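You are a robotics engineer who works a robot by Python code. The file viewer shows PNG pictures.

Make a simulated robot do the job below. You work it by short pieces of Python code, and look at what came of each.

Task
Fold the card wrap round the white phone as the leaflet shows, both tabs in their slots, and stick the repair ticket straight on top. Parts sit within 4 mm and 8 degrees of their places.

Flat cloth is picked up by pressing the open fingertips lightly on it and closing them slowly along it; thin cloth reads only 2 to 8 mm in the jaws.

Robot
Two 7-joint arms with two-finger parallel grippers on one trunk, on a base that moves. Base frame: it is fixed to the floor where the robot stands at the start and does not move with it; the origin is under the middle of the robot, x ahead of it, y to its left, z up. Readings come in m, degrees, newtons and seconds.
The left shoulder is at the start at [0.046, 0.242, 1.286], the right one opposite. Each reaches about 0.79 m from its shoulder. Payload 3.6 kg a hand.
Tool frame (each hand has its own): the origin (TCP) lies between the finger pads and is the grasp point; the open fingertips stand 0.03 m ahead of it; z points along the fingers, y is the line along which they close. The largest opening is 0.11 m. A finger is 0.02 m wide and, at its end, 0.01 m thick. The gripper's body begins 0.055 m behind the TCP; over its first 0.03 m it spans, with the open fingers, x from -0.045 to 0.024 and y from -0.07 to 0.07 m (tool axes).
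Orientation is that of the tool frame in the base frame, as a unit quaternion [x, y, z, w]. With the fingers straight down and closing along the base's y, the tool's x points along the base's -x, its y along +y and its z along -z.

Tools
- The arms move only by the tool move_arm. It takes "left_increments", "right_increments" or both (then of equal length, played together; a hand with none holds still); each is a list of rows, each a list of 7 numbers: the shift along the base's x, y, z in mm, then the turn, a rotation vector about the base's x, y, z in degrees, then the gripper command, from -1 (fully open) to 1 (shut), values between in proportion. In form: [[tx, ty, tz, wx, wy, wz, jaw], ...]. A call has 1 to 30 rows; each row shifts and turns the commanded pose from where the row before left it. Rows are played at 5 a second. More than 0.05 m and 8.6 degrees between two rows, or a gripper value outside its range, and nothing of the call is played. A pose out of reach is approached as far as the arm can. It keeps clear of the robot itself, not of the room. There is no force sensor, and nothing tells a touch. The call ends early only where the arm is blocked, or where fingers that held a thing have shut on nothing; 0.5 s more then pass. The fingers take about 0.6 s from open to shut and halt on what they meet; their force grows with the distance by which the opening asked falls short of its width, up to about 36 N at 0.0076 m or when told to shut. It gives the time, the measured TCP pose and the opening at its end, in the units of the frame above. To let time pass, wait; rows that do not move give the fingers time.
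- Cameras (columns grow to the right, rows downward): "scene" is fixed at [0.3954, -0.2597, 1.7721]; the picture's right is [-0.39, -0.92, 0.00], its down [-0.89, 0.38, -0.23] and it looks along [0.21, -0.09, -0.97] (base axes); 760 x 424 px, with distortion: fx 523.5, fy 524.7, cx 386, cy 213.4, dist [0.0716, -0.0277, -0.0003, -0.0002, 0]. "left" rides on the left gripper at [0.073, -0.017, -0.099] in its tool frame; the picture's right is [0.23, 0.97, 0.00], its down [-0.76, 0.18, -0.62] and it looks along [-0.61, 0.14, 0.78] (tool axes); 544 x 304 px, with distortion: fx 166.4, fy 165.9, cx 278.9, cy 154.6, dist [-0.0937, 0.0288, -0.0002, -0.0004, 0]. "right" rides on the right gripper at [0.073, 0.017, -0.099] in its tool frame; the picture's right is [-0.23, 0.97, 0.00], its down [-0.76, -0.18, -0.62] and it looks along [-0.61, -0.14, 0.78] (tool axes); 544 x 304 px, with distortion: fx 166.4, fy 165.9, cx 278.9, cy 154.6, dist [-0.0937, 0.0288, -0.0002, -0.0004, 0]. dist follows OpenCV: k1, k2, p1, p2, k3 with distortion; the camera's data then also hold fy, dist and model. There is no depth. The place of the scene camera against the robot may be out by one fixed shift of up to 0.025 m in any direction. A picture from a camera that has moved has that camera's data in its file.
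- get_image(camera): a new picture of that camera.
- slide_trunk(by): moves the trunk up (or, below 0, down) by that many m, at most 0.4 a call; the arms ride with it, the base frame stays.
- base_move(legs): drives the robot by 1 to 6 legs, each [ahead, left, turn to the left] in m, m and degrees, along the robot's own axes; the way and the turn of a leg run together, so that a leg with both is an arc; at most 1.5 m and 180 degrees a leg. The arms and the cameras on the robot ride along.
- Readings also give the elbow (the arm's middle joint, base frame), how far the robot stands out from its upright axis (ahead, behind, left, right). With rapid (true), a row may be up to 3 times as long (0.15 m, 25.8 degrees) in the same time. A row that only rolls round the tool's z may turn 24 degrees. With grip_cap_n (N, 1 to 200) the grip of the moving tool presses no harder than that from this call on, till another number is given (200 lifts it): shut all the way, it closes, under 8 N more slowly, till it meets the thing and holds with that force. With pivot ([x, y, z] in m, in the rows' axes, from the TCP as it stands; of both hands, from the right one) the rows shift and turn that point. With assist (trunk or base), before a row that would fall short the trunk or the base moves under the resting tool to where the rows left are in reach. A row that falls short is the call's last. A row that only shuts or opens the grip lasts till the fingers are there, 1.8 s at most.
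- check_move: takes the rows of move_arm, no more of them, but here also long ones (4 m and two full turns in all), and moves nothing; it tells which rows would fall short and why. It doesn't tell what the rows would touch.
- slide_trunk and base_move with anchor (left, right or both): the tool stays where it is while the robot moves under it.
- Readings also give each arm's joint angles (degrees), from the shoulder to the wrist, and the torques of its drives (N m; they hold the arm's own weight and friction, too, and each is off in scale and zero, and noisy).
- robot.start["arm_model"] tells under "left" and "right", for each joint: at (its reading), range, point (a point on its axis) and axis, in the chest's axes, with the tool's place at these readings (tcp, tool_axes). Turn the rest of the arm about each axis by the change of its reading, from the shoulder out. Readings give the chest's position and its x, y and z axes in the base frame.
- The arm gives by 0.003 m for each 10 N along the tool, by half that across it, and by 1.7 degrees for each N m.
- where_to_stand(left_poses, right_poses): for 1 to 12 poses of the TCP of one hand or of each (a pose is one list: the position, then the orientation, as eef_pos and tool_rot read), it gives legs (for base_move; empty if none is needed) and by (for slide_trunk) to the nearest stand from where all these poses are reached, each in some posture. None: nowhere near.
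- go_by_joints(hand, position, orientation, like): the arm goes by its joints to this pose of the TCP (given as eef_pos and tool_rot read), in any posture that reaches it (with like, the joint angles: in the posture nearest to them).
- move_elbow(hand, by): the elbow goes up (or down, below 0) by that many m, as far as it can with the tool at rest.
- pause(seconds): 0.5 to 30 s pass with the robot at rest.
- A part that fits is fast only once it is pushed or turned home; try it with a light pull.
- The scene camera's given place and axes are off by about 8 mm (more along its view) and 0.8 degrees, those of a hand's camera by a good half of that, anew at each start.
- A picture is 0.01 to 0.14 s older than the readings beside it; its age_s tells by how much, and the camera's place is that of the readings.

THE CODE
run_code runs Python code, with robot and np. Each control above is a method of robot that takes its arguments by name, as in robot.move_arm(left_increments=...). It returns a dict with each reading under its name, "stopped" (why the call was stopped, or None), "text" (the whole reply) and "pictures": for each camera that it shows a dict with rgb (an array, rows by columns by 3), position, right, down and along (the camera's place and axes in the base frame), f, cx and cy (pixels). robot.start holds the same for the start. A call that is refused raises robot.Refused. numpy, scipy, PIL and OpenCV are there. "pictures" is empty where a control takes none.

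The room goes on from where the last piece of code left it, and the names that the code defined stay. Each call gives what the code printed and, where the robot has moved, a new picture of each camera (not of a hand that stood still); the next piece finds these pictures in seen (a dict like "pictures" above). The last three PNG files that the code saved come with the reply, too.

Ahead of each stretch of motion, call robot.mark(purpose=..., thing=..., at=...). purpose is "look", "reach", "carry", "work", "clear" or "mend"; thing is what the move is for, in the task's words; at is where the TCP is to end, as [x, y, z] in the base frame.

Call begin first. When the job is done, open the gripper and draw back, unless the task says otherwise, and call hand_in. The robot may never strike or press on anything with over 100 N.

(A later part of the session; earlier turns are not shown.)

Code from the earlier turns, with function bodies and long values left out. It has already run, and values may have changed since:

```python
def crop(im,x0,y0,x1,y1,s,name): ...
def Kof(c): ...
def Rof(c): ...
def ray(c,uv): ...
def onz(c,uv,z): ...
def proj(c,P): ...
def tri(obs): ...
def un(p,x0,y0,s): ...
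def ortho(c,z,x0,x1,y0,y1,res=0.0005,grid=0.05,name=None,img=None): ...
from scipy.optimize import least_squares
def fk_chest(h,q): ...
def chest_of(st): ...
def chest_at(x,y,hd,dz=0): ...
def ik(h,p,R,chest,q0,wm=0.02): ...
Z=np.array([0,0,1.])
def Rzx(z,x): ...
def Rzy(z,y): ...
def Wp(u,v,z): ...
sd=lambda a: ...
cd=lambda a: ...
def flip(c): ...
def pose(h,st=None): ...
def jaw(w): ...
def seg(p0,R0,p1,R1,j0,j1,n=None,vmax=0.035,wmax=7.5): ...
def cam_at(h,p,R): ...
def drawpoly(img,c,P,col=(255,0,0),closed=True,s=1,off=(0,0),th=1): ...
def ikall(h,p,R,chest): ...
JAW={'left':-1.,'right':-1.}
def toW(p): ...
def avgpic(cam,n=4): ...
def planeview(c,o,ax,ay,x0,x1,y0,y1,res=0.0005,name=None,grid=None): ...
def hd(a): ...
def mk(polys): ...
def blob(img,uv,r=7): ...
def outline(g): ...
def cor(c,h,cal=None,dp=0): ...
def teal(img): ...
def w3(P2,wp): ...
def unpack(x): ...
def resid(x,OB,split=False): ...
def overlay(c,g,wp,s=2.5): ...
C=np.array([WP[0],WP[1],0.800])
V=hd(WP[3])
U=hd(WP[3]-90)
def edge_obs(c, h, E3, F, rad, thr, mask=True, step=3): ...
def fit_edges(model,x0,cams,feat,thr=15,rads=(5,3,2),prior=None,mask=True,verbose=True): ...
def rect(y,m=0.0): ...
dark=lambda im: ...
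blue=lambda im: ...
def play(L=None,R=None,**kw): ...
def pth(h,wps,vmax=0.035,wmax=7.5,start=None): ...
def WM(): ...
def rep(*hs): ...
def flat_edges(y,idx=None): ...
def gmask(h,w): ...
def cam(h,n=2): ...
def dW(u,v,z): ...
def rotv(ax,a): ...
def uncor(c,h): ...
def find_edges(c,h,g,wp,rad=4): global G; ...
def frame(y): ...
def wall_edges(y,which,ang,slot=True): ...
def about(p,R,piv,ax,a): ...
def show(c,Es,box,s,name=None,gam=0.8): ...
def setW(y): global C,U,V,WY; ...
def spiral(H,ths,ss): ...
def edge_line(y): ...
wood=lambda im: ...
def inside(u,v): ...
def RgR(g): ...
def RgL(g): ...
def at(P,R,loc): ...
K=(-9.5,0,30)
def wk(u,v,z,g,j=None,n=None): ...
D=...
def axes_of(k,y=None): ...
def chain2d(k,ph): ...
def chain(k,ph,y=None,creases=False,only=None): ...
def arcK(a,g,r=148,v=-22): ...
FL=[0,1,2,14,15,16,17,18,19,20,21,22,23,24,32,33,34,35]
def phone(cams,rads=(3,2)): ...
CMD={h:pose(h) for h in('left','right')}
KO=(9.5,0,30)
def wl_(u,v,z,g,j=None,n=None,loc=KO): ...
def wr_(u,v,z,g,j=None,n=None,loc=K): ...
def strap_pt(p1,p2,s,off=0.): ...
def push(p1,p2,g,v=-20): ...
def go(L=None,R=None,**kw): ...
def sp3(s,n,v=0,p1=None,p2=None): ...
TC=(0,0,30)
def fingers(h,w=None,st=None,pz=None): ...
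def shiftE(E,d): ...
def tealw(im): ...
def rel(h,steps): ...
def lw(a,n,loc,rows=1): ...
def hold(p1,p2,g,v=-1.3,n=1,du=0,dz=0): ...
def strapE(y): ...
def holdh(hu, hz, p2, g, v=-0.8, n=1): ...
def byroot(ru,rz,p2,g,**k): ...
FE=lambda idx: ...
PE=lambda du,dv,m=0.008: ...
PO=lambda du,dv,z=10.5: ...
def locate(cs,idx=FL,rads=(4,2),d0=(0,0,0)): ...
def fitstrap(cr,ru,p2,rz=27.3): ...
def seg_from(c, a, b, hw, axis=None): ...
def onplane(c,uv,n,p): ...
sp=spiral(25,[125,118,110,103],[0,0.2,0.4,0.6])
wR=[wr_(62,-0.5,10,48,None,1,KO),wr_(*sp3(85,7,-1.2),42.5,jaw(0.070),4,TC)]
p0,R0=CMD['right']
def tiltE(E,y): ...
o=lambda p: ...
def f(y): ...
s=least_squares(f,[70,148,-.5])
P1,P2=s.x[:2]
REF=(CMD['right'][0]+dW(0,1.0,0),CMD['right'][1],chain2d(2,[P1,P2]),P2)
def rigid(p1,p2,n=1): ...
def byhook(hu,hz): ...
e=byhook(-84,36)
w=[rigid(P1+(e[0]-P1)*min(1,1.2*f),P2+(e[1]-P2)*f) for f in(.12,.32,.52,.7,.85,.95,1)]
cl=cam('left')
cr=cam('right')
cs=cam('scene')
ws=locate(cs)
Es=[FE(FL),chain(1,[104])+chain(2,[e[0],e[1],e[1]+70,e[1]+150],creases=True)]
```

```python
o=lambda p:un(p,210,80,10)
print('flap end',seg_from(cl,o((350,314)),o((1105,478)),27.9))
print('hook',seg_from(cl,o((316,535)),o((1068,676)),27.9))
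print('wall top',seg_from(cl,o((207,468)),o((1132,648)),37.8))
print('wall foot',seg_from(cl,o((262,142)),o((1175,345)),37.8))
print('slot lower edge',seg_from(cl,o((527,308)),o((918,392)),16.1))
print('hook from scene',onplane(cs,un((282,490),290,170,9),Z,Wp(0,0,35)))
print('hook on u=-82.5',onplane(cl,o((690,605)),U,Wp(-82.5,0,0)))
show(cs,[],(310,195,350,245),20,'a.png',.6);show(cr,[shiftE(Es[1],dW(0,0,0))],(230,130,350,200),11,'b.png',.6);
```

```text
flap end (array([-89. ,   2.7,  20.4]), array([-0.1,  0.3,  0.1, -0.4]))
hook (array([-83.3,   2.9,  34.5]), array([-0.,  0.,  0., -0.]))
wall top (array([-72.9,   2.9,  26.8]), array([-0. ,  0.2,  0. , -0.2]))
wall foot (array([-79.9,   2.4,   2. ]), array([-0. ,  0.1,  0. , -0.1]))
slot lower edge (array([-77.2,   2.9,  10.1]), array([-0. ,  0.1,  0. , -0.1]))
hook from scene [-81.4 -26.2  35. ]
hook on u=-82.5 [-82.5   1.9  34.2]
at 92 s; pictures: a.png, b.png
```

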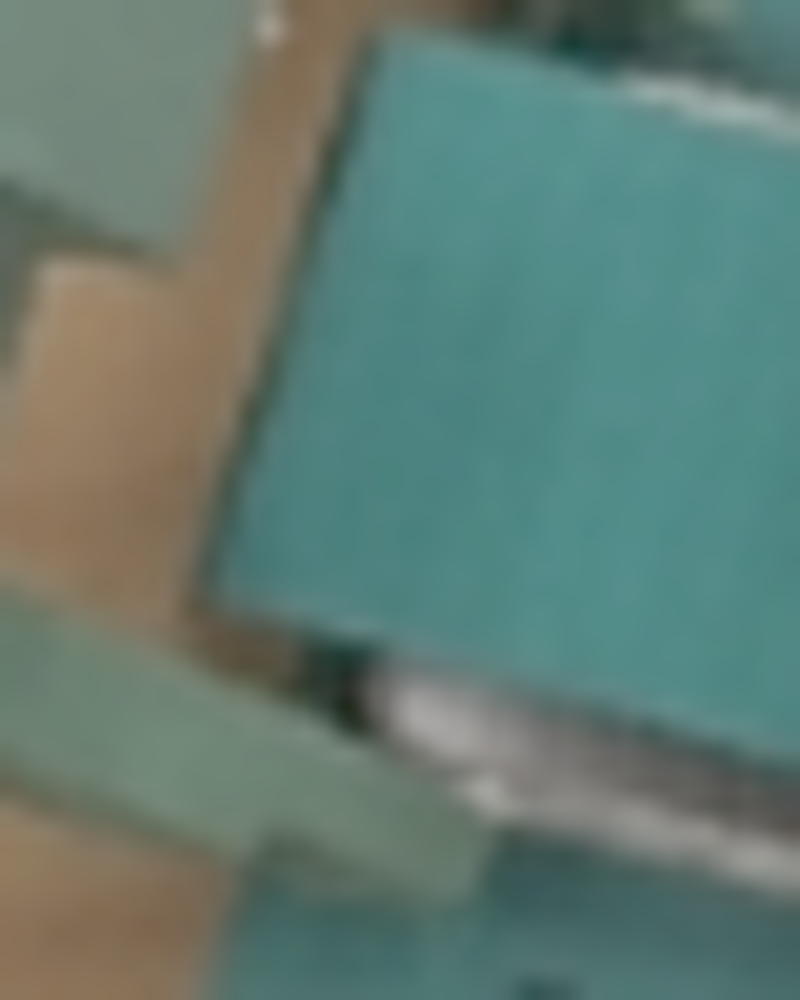

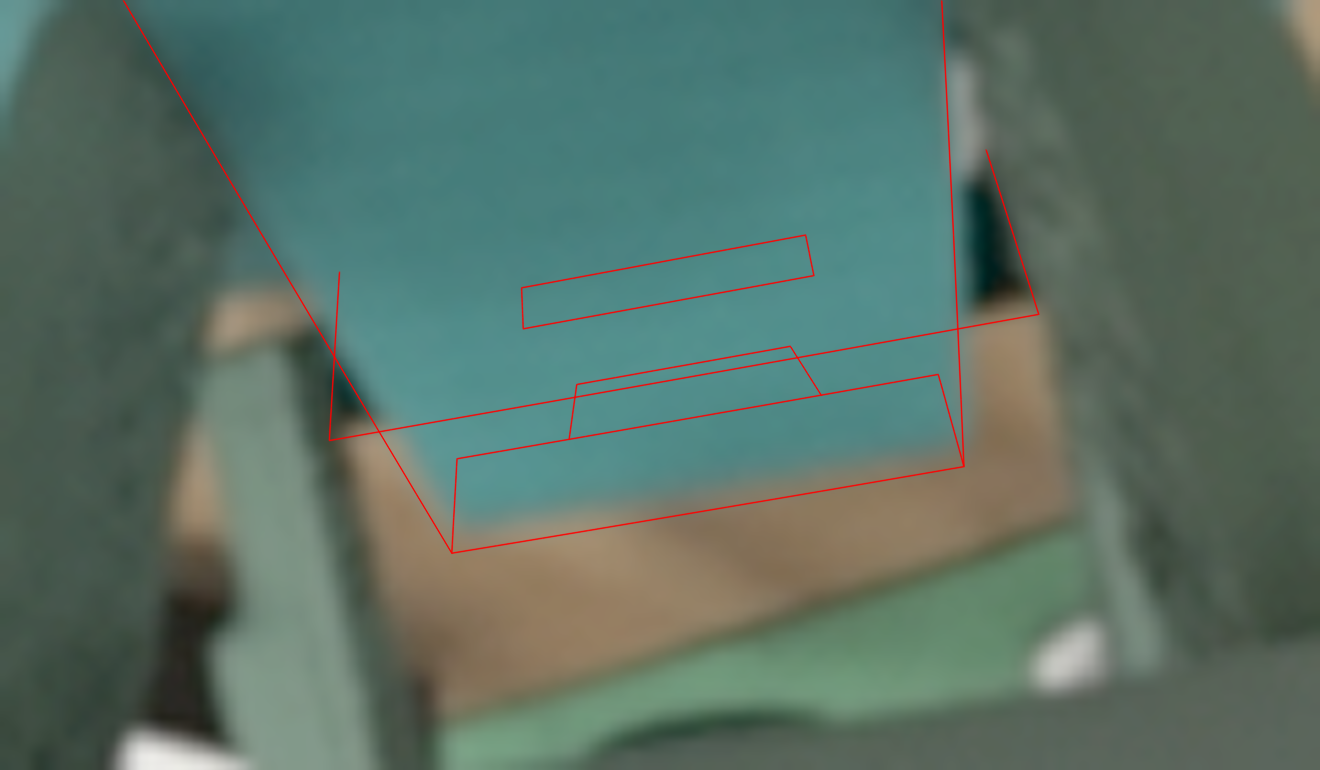

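```python
w=[rigid(*byhook(-79,33.2),2),rigid(*byhook(-74.6,29.4),3)]
st=go(R=pth('right',w));rep()
cl=cam('left');cr=cam('right');cs=cam('scene');ws=locate(cs)
show(cs,[],(300,185,370,255),14,'a.png',.6);show(cl,[],(210,80,350,180),10,'b.png',.5);show(cr,[],(230,130,350,200),11,'c.png',.6);
```

```text
left t 93.0 W [-80.1   0.6  41.2] tip [-62.4   1.   17. ] err [ 0.1 -0.7  2.1] [ 0.1 -0.2 -0.4] w 0.075 
   q [60.2, 29.0, -89.6, 69.7, 125.1, -67.3, -69.7] tau [15.36, 1.04, 6.99, 0.78, 0.41, 0.3, 0.31]
right t 93.0 W [10.3  1.3 52.2] tip [ 0.8  1.  23.7] err [-0.3  0.6  0.8] [-0.3  0.   0.4] w 0.0546 
   q [73.0, 14.1, -111.7, 90.7, 73.8, -55.9, 39.4] tau [8.69, -2.13, 4.85, 2.86, -0.09, 0.55, 0.05]
[(89, 0.14)]
wrap [-0.2882  0.8441  0.    ] -38.77790293831081
at 93 s; pictures: scene, right, a.png, b.png, c.png
```

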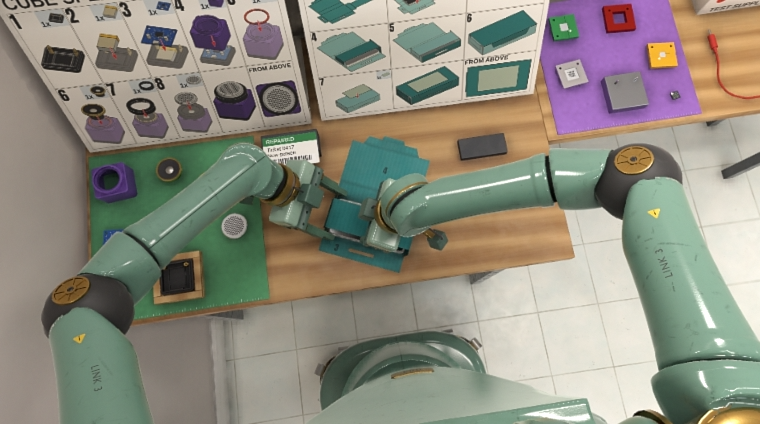

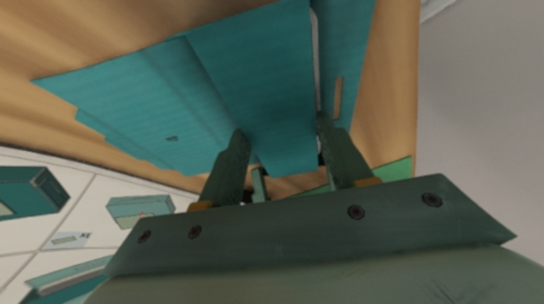

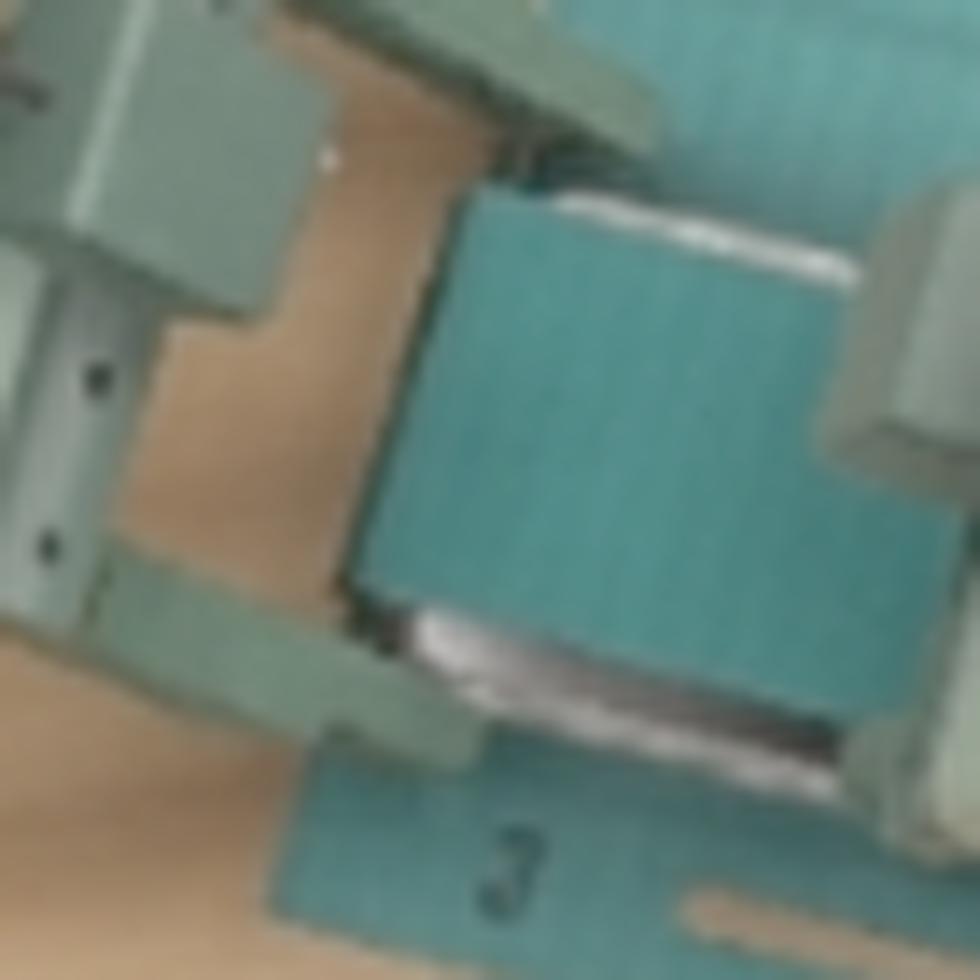

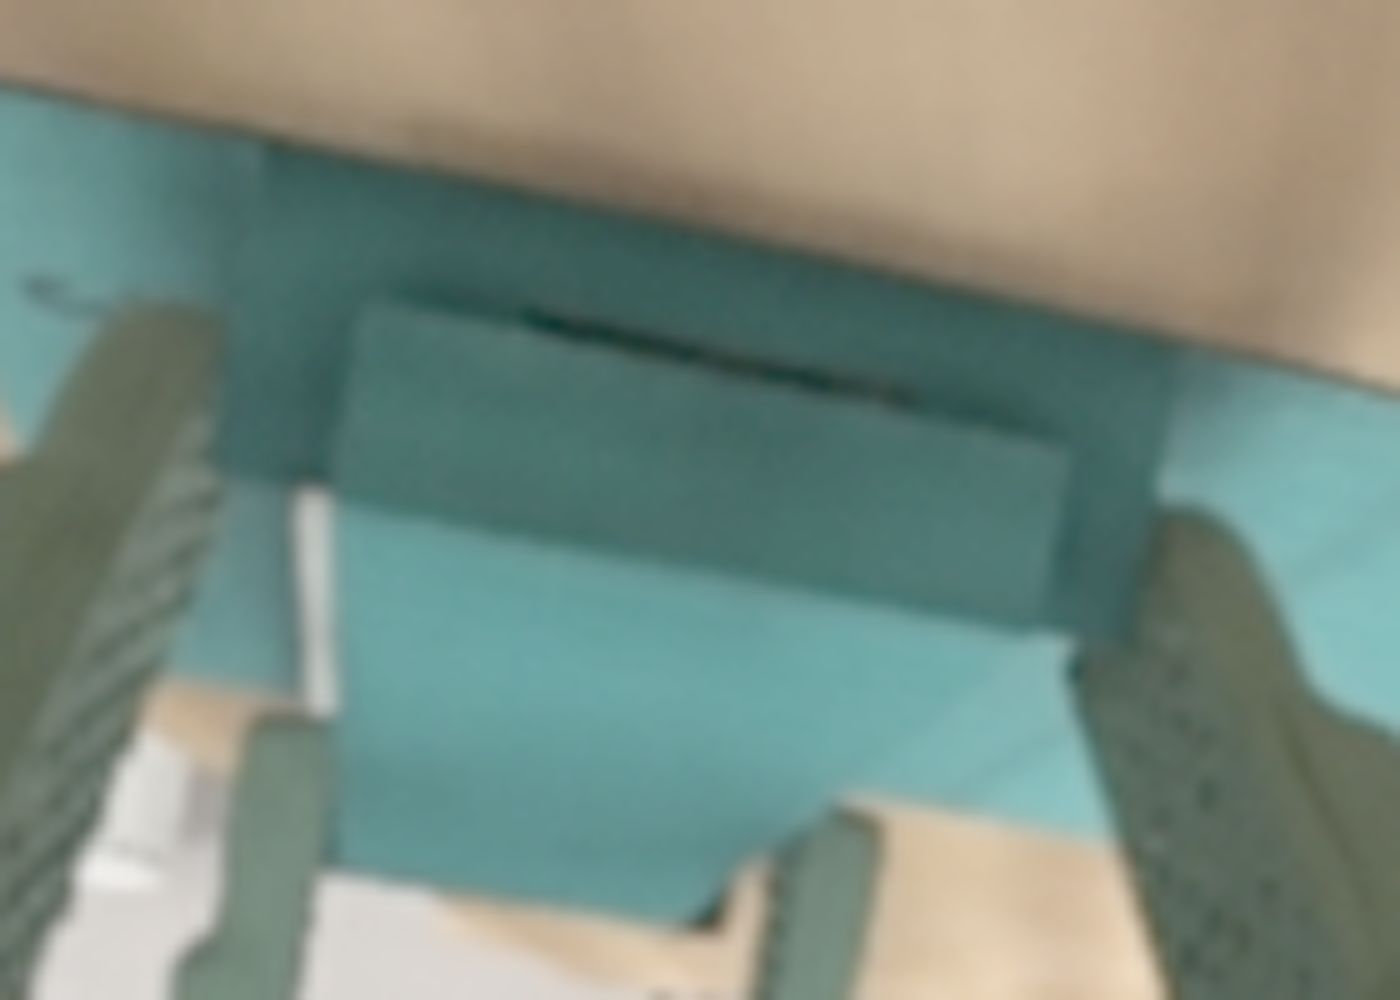

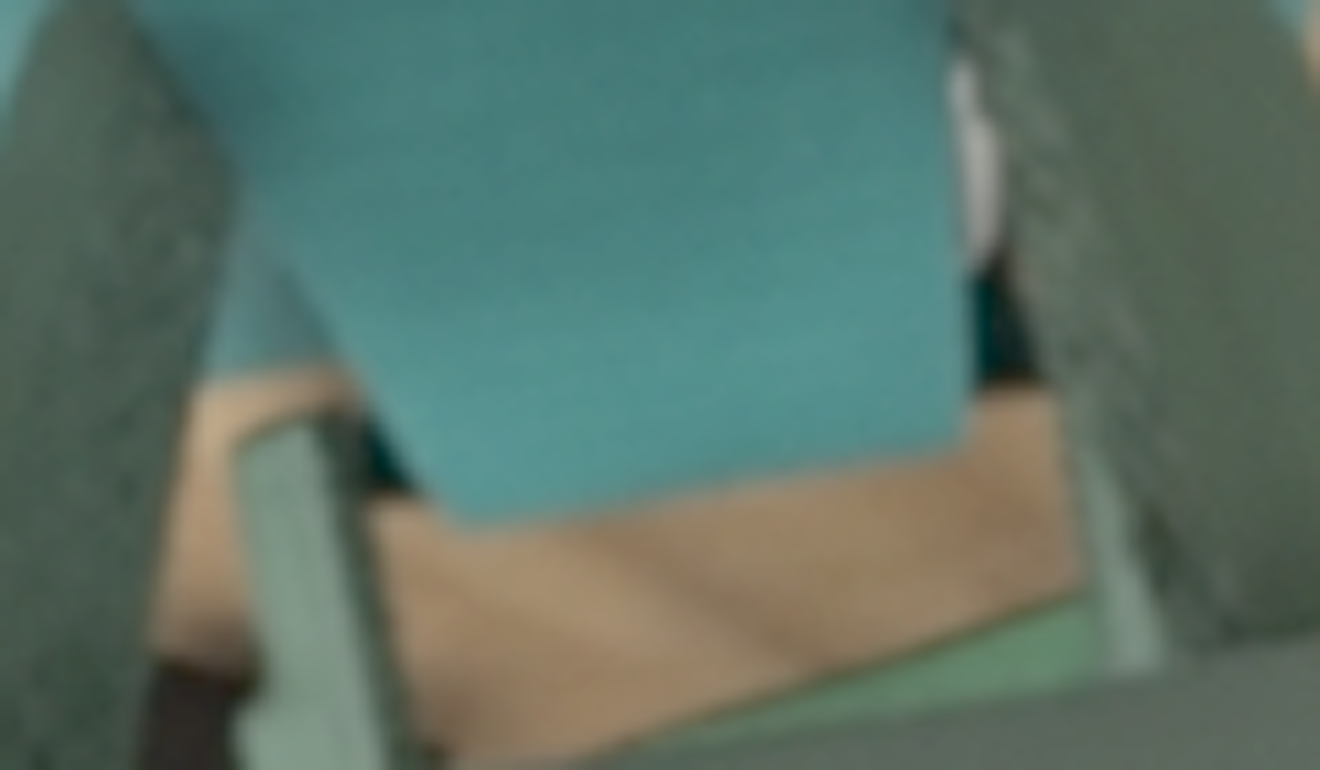

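```python
print('flap end',seg_from(cl,o((364,296)),o((1068,448)),27.9))
print('hook',seg_from(cl,o((332,492)),o((1038,630)),27.9))
show(cl,[],(250,100,320,135),20,'a.png',.4);
```

```text
flap end (array([-81.3,   2.5,  14.3]), array([-0. ,  0.1,  0. , -0.2]))
hook (array([-76.7,   2.7,  28.3]), array([-0. ,  0.1,  0. , -0.1]))
at 93 s; pictures: a.png
```

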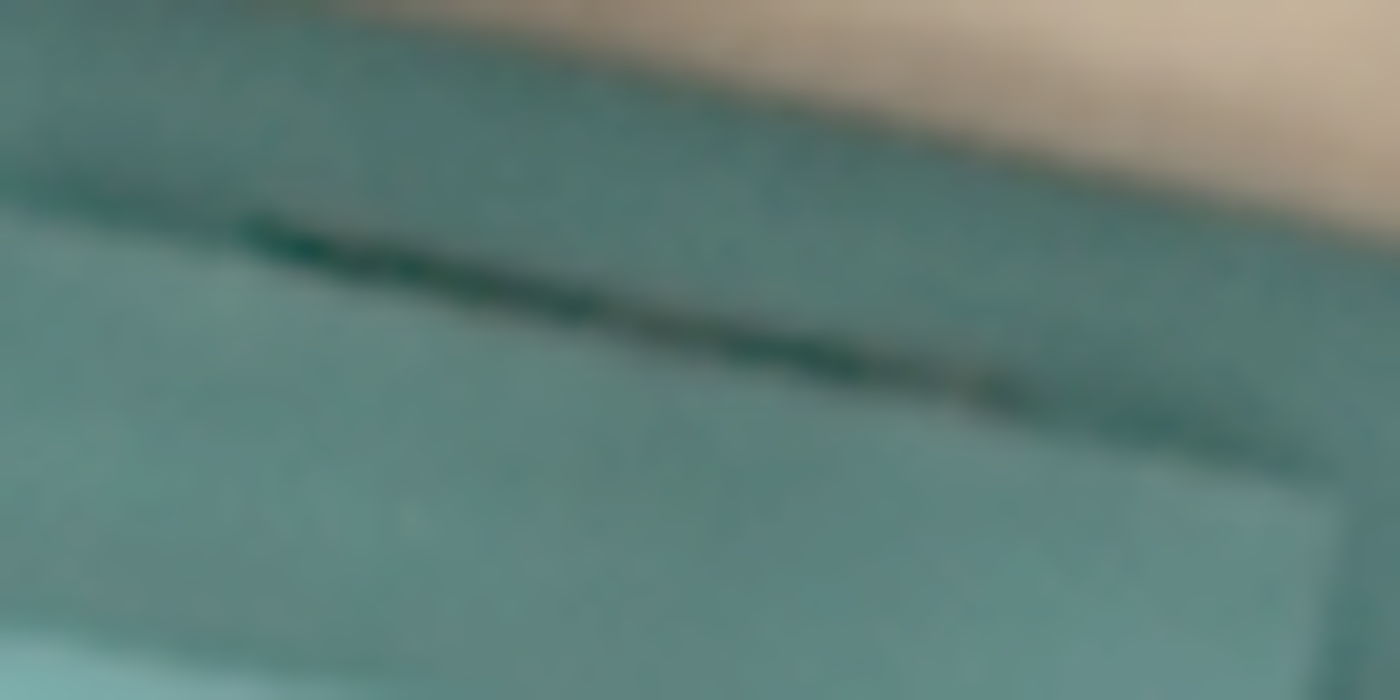

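```python
st=go(R=pth('right',[rigid(*byhook(-71.6,28.2),2),(None,None,None,1)]));rep()
cl=cam('left');show(cl,[],(210,80,350,180),10,'a.png',.5)
st=play(L=[[0,0,0,0,0,0,JAW['left']]]*2,grip_cap_n=3)
st=play(L=[[0,0,0,0,0,0,jaw(0.084)]],grip_cap_n=20);rep()
cl=cam('left');cr=cam('right');cs=cam('scene');ws=locate(cs,d0=(4,0,0),rads=(5,2))
show(cl,[],(210,80,350,180),10,'b.png',.5);show(cs,[],(290,170,440,275),9,'c.png',.6);
```

```text
left t 94.0 W [-79.1  -0.3  40.7] tip [-61.4   0.   16.5] err [ 1.  -1.6  1.6] [-0.  -0.2 -0.4] w 0.075 
   q [60.2, 29.0, -89.6, 69.7, 125.2, -67.3, -69.7] tau [15.46, 1.32, 8.12, -0.11, 0.28, 0.37, 0.23]
right t 94.0 W [12.9  0.8 51.8] tip [ 3.4  0.5 23.3] err [-0.7  0.2  1.4] [-0.3 -0.   0.2] w 0.0546 
   q [72.9, 14.4, -111.8, 91.0, 73.7, -56.1, 39.7] tau [8.28, -0.74, 3.9, 3.14, -0.15, 0.45, -0.03]
left t 95.1 W [-80.6   1.1  41.2] tip [-62.9   1.6  17. ] err [-0.4 -0.2  2.1] [ 0.  -0.3  0.1] w 0.0844 
   q [60.2, 29.2, -89.5, 69.8, 125.0, -67.0, -69.4] tau [14.42, 1.62, 6.74, 1.51, 0.32, -0.14, 0.06]
right t 95.1 W [13.2  0.4 51.8] tip [ 3.8  0.1 23.3] err [-0.4 -0.2  1.4] [-0.2 -0.2  0.3] w 0.0546 
   q [72.9, 14.4, -111.8, 91.2, 73.6, -56.1, 39.8] tau [8.46, -0.76, 4.1, 2.28, -0.05, 0.13, 0.04]
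[(86, 0.12)]
wrap [0.5721 0.2632 0.    ] -38.79692985316239
at 95 s; pictures: scene, left, a.png, b.png, c.png
```

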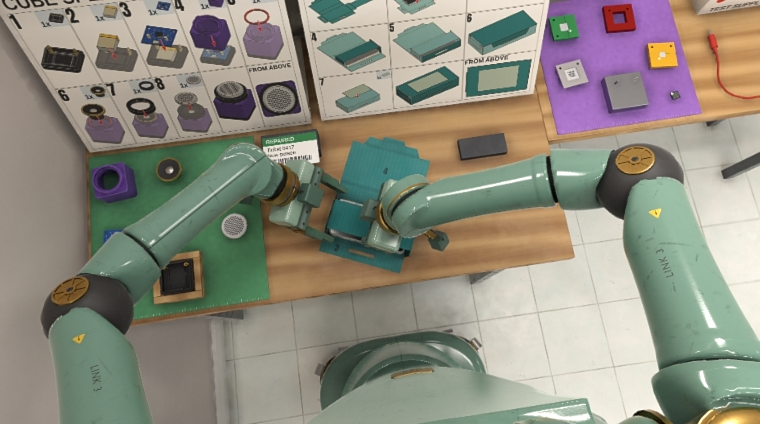

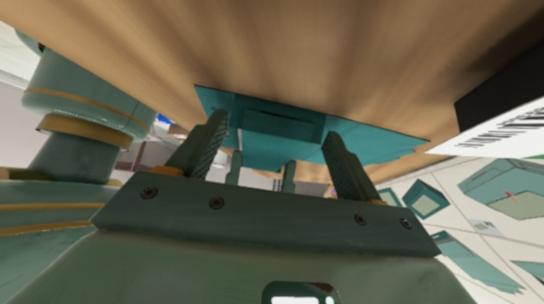

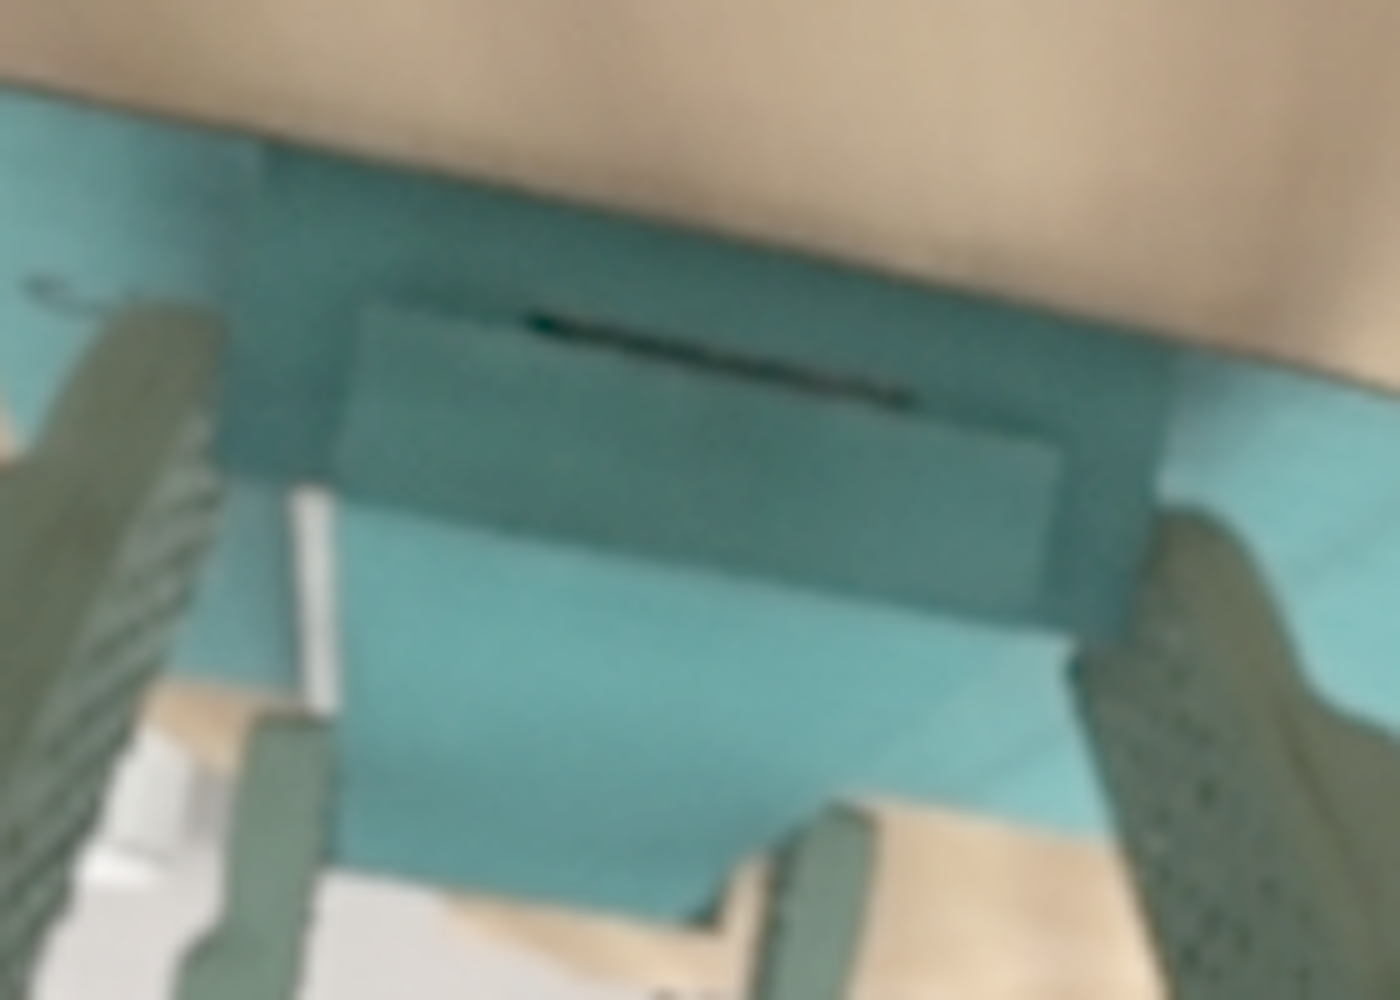

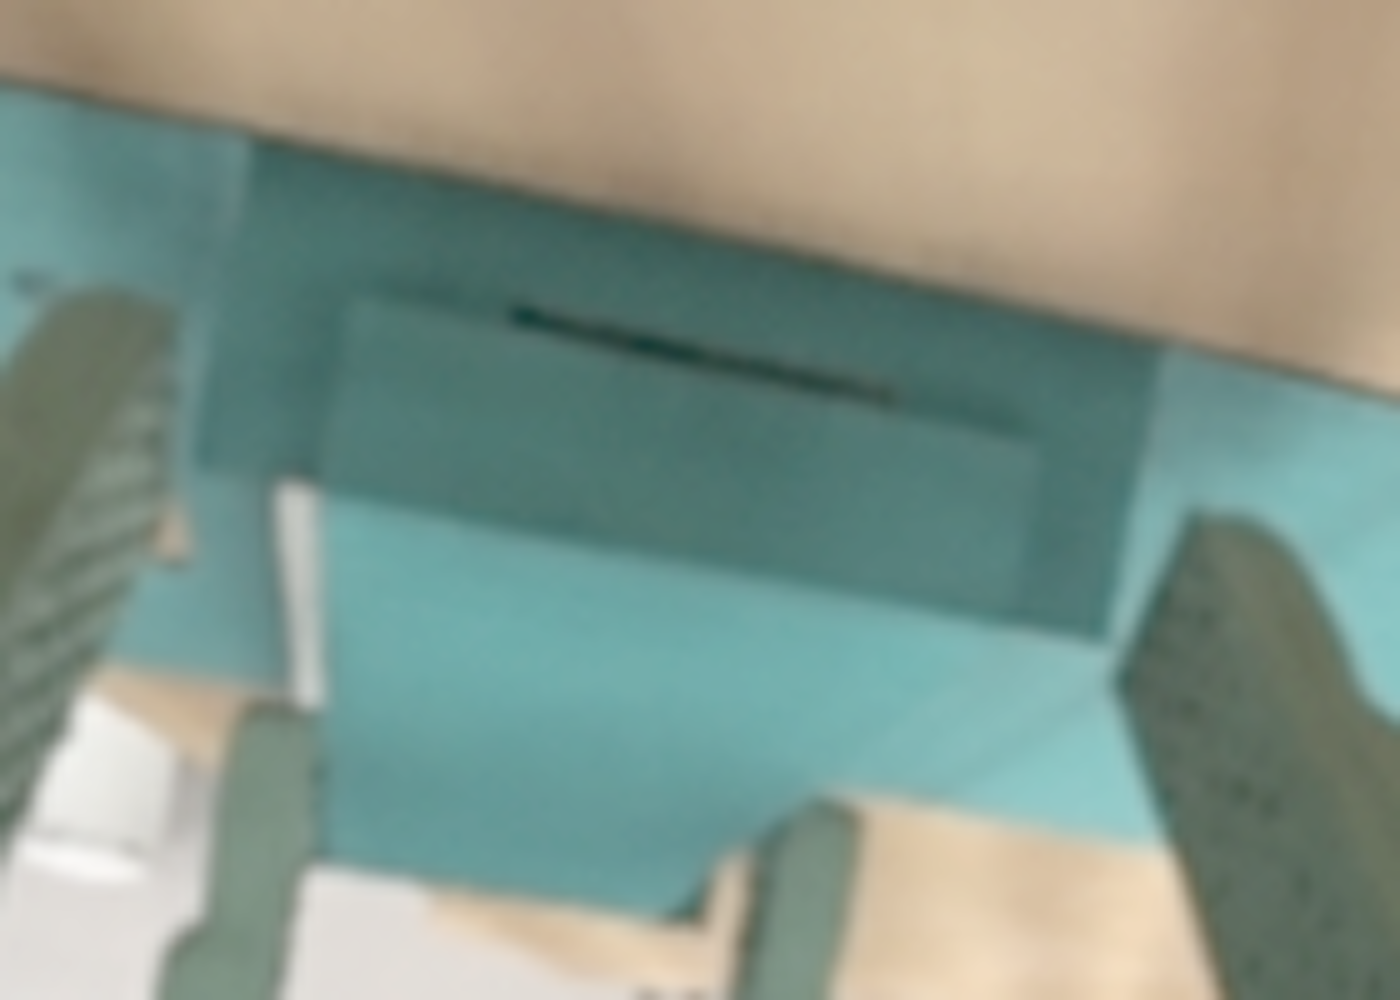

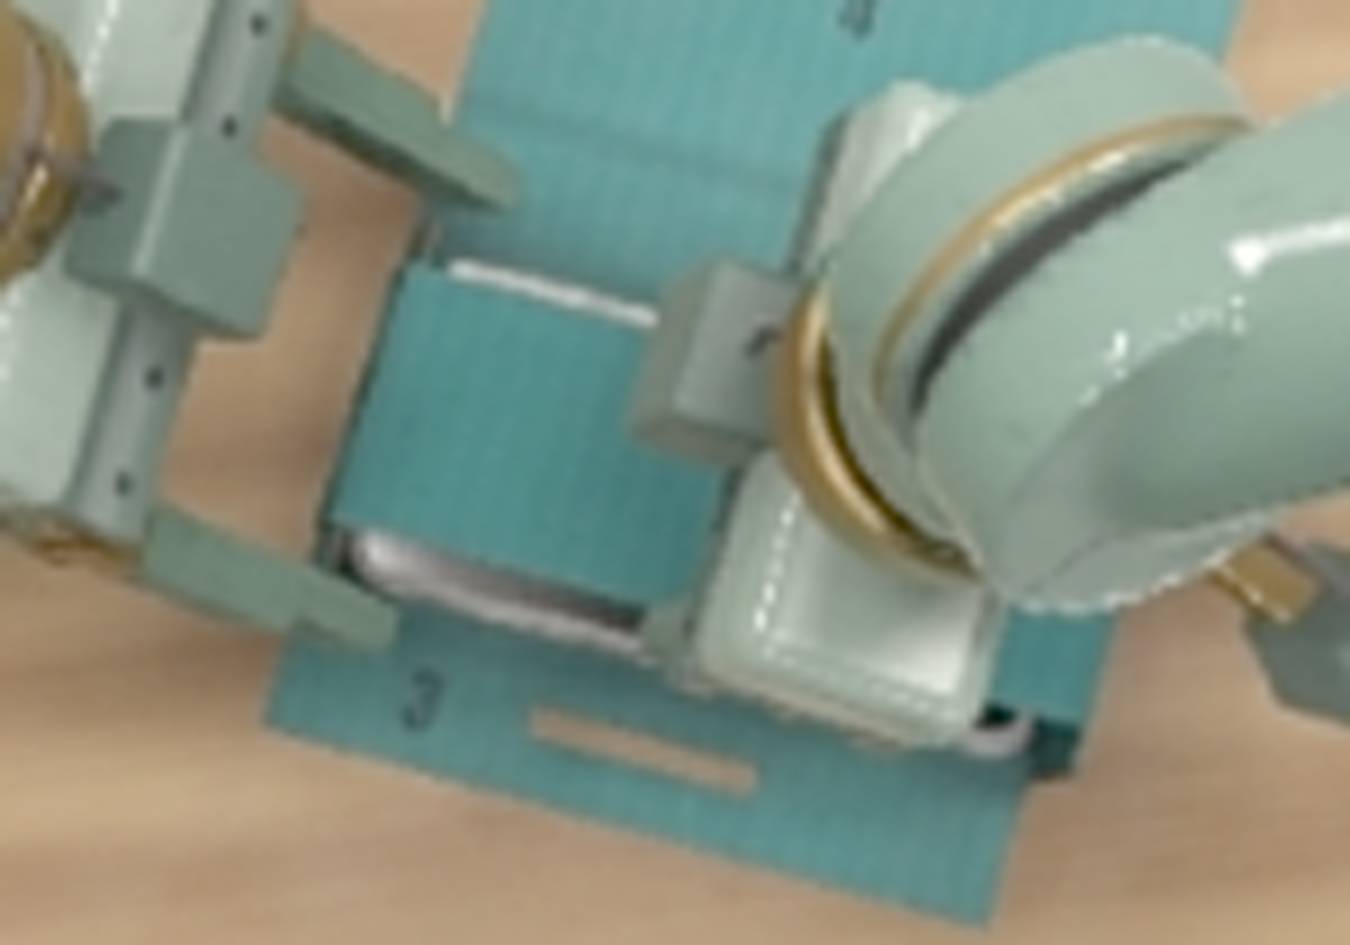

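```python
robot.mark(purpose='work',thing='tab of strap 2 into slot 1',at=list(wl_(-75,2.5,13,124,loc=K)[0]))
w=[wl_(-92,2.5,20,125,jaw(0.07),2,K),wl_(-91,2.5,14,124,jaw(0.012),3,K),wl_(-86,2.5,13,124,None,1,K),wl_(-74.5,2.5,13,124,None,4,K)]
w[0]=w[0][:2]+(None,2)
st=go(L=pth('left',w));rep()
cl=cam('left');cr=cam('right');cs=cam('scene');ws=locate(cs,d0=(6,0,0),rads=(5,2))
show(cl,[],(210,100,350,200),10,'b.png',.5);show(cs,[],(290,170,440,275),9,'c.png',.6);
```

```text
left t 97.7 W [-100.7    3.6   34.3] tip [-84.    3.7   9.4] err [-1.6  1.1  1.7] [0.1 0.  0. ] w 0.0293 
   q [61.3, 28.8, -90.8, 66.4, 125.8, -68.5, -72.1] tau [13.41, -0.62, 5.65, 1.94, 0.56, -0.23, 0.04]
right t 97.7 W [14.4 -0.8 51.3] tip [ 5.1 -1.1 22.8] err [ 0.8 -1.4  0.9] [-0.4 -0.2  0.5] w 0.0546 
   q [73.0, 14.6, -111.8, 91.5, 73.6, -56.2, 39.8] tau [10.03, -1.65, 5.0, 1.58, -0.37, 0.18, 0.13]
[(92, 0.1)]
wrap [ 1.6708 -0.64    0.    ] -38.65283638050106
at 98 s; pictures: scene, left, b.png, c.png
```

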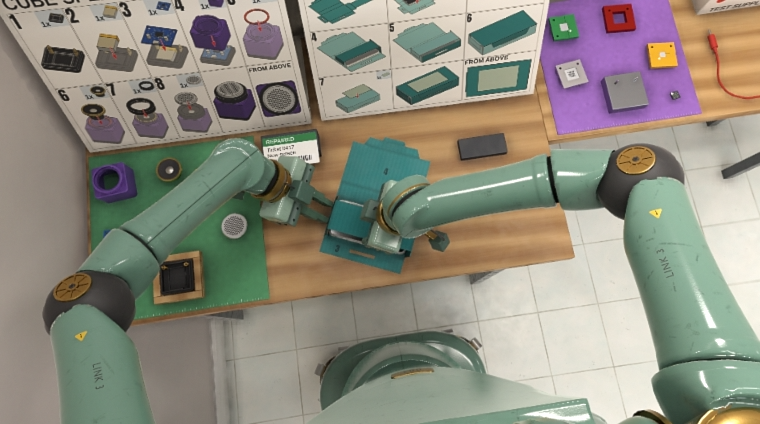

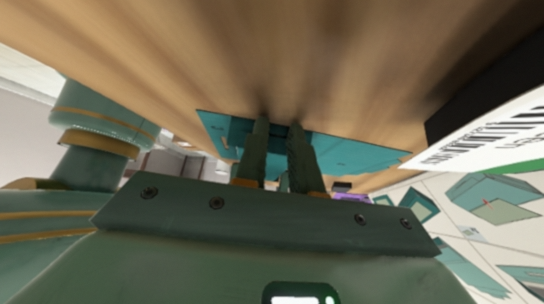

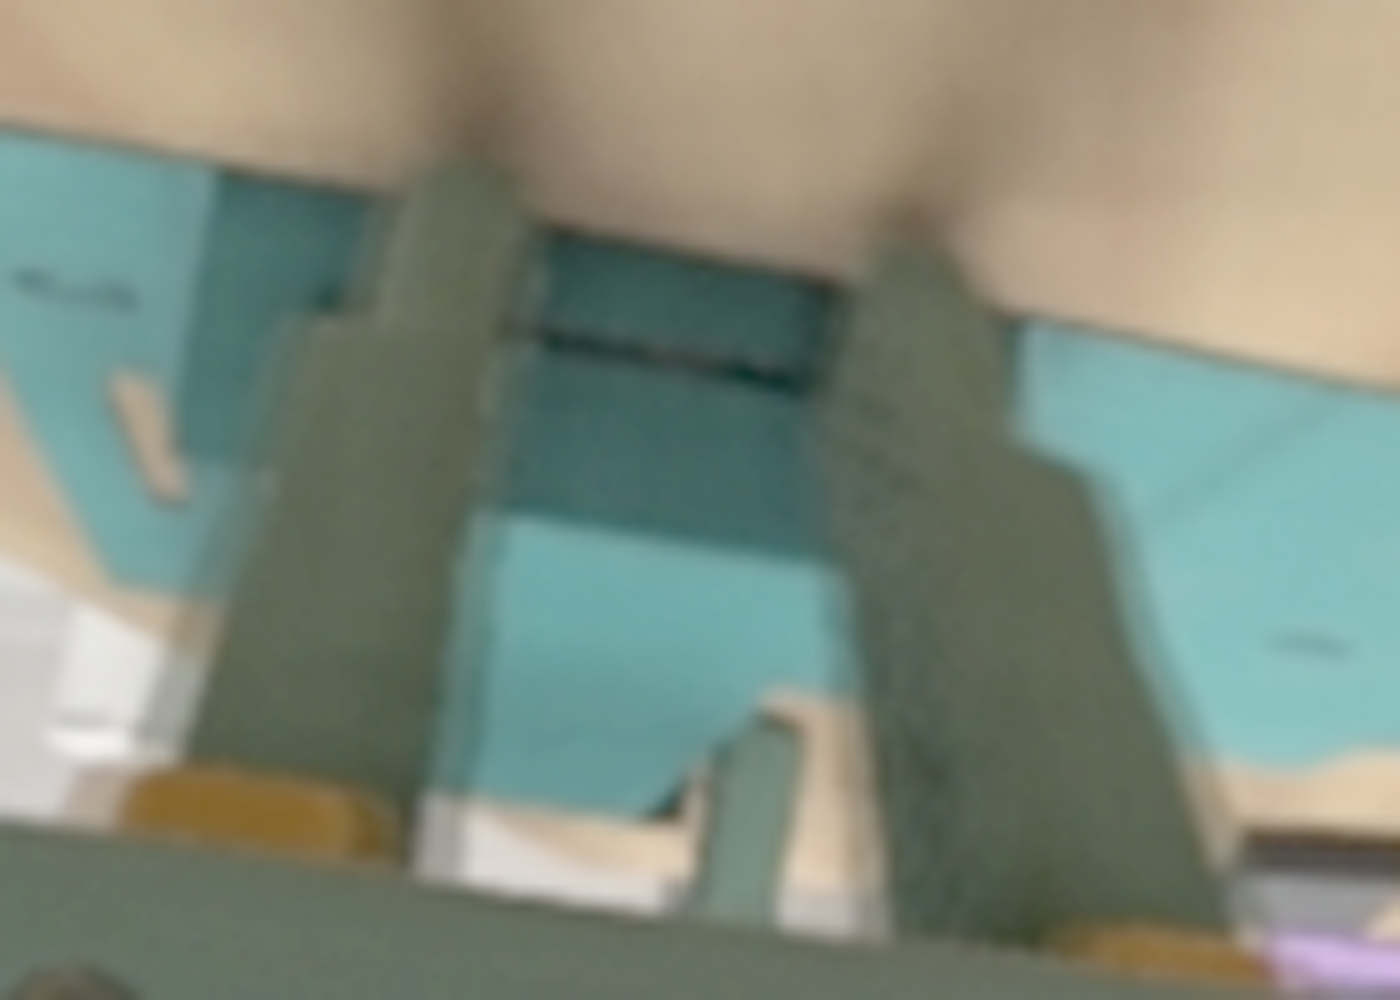

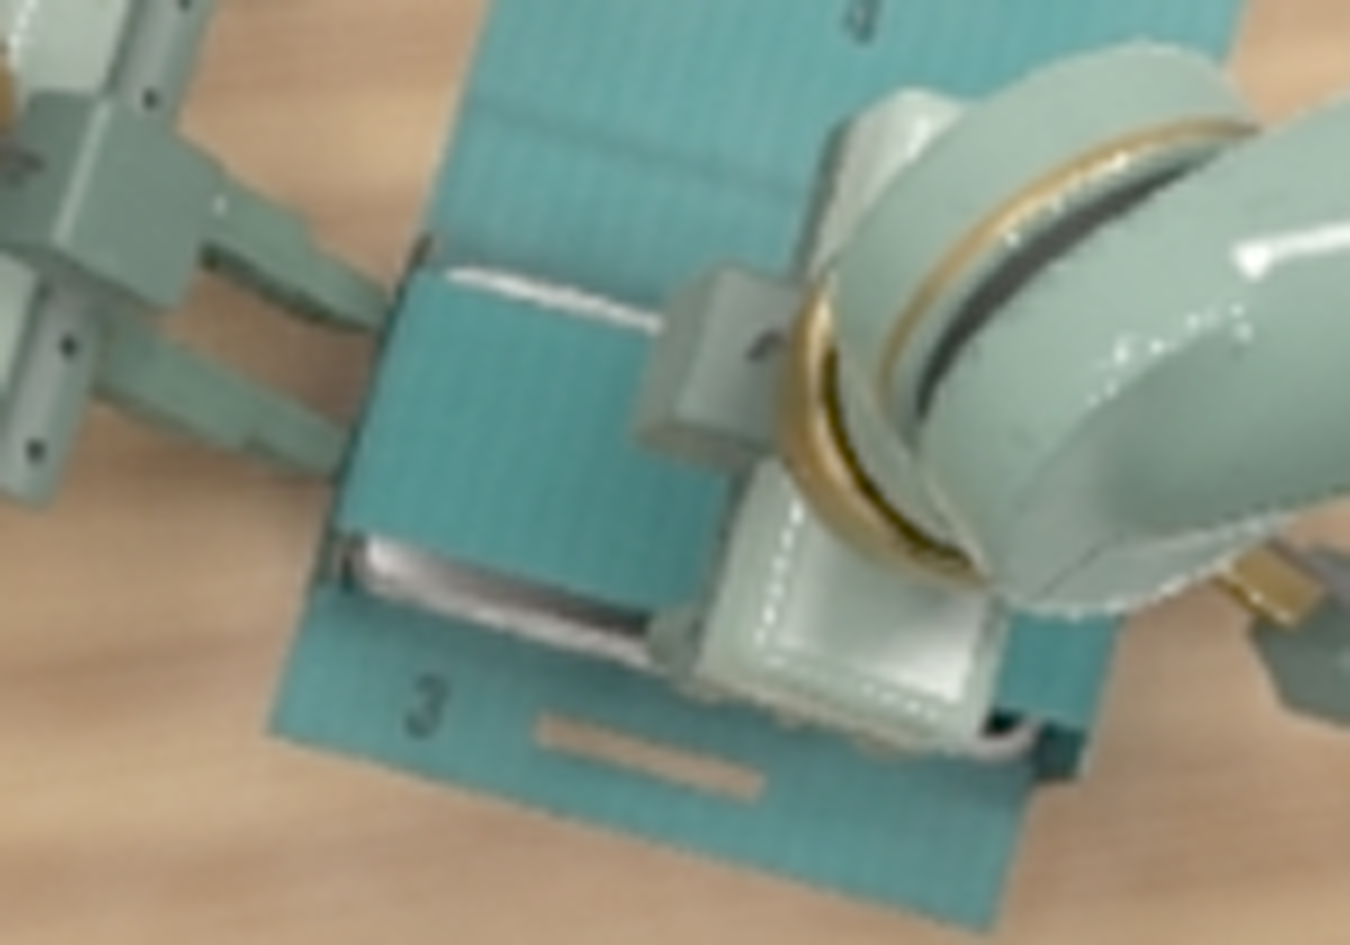

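```python
rep()
print(D)
print(C,U,V,WY)
```

```text
left t 97.7 W [-100.7    3.6   34.3] tip [-84.    3.7   9.4] err [-1.6  1.1  1.7] [0.1 0.  0. ] w 0.0293 
   q [61.3, 28.8, -90.8, 66.4, 125.8, -68.5, -72.1] tau [13.41, -0.62, 5.65, 1.94, 0.56, -0.23, 0.04]
right t 97.7 W [14.4 -0.8 51.3] tip [ 5.1 -1.1 22.8] err [ 0.8 -1.4  0.9] [-0.4 -0.2  0.5] w 0.0546 
   q [73.0, 14.6, -111.8, 91.5, 73.6, -56.2, 39.8] tau [10.03, -1.65, 5.0, 1.58, -0.37, 0.18, 0.13]
{2: {'h': 78.5, 'L': [26.6, 159.4, 15.6, 6.9], 'W': [(37.8, 37.8), (27.9, 27.9), (27.9, 27.9), (14.6, 12.2)]}, 4: {'h': 41.0, 'L': [30.0, 84.8, 16.5, 7.7], 'W': [(77.8, 77.8), (77.8, 77.8), (55.9, 47.9), (23.2, 19.8)]}, 1: {'h': 78.5, 'L': [25.9], 'W': [(37.8, 37.8)], 'slot': (8.2, 14.6, 16.1)}, 3: {'h': 41.0, 'L': [28.5], 'W': [(77.8, 77.8)], 'slot': (8.9, 15.0, 23.9)}}
[ 0.5873 -0.2914  0.8   ] [-0.6284 -0.7779  0.    ] [ 0.7779 -0.6284  0.    ] [  0.5873  -0.2914 -38.935 ]
at 98 s; pictures: none, as the robot has not moved
```

```python
cl=cam('left');cr=cam('right');cs=cam('scene')
show(cl,[],(120,60,460,304),3,'a.png');show(cr,[],(120,40,460,304),3,'b.png');show(cs,[],(0,0,760,424),2,'c.png')
print(CMD['left'][0],toW(CMD['left'][0]),JAW)
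print(proj(cs,np.array([Wp(0,0,0)])))
```

```text
[ 0.6515 -0.2159  0.8326] [-99.1516   2.5     32.5588] {'left': 0.7818181818181817, 'right': 0.18181818181818188}
[[368.631  226.2047]]
at 98 s; pictures: a.png, b.png, c.png
```

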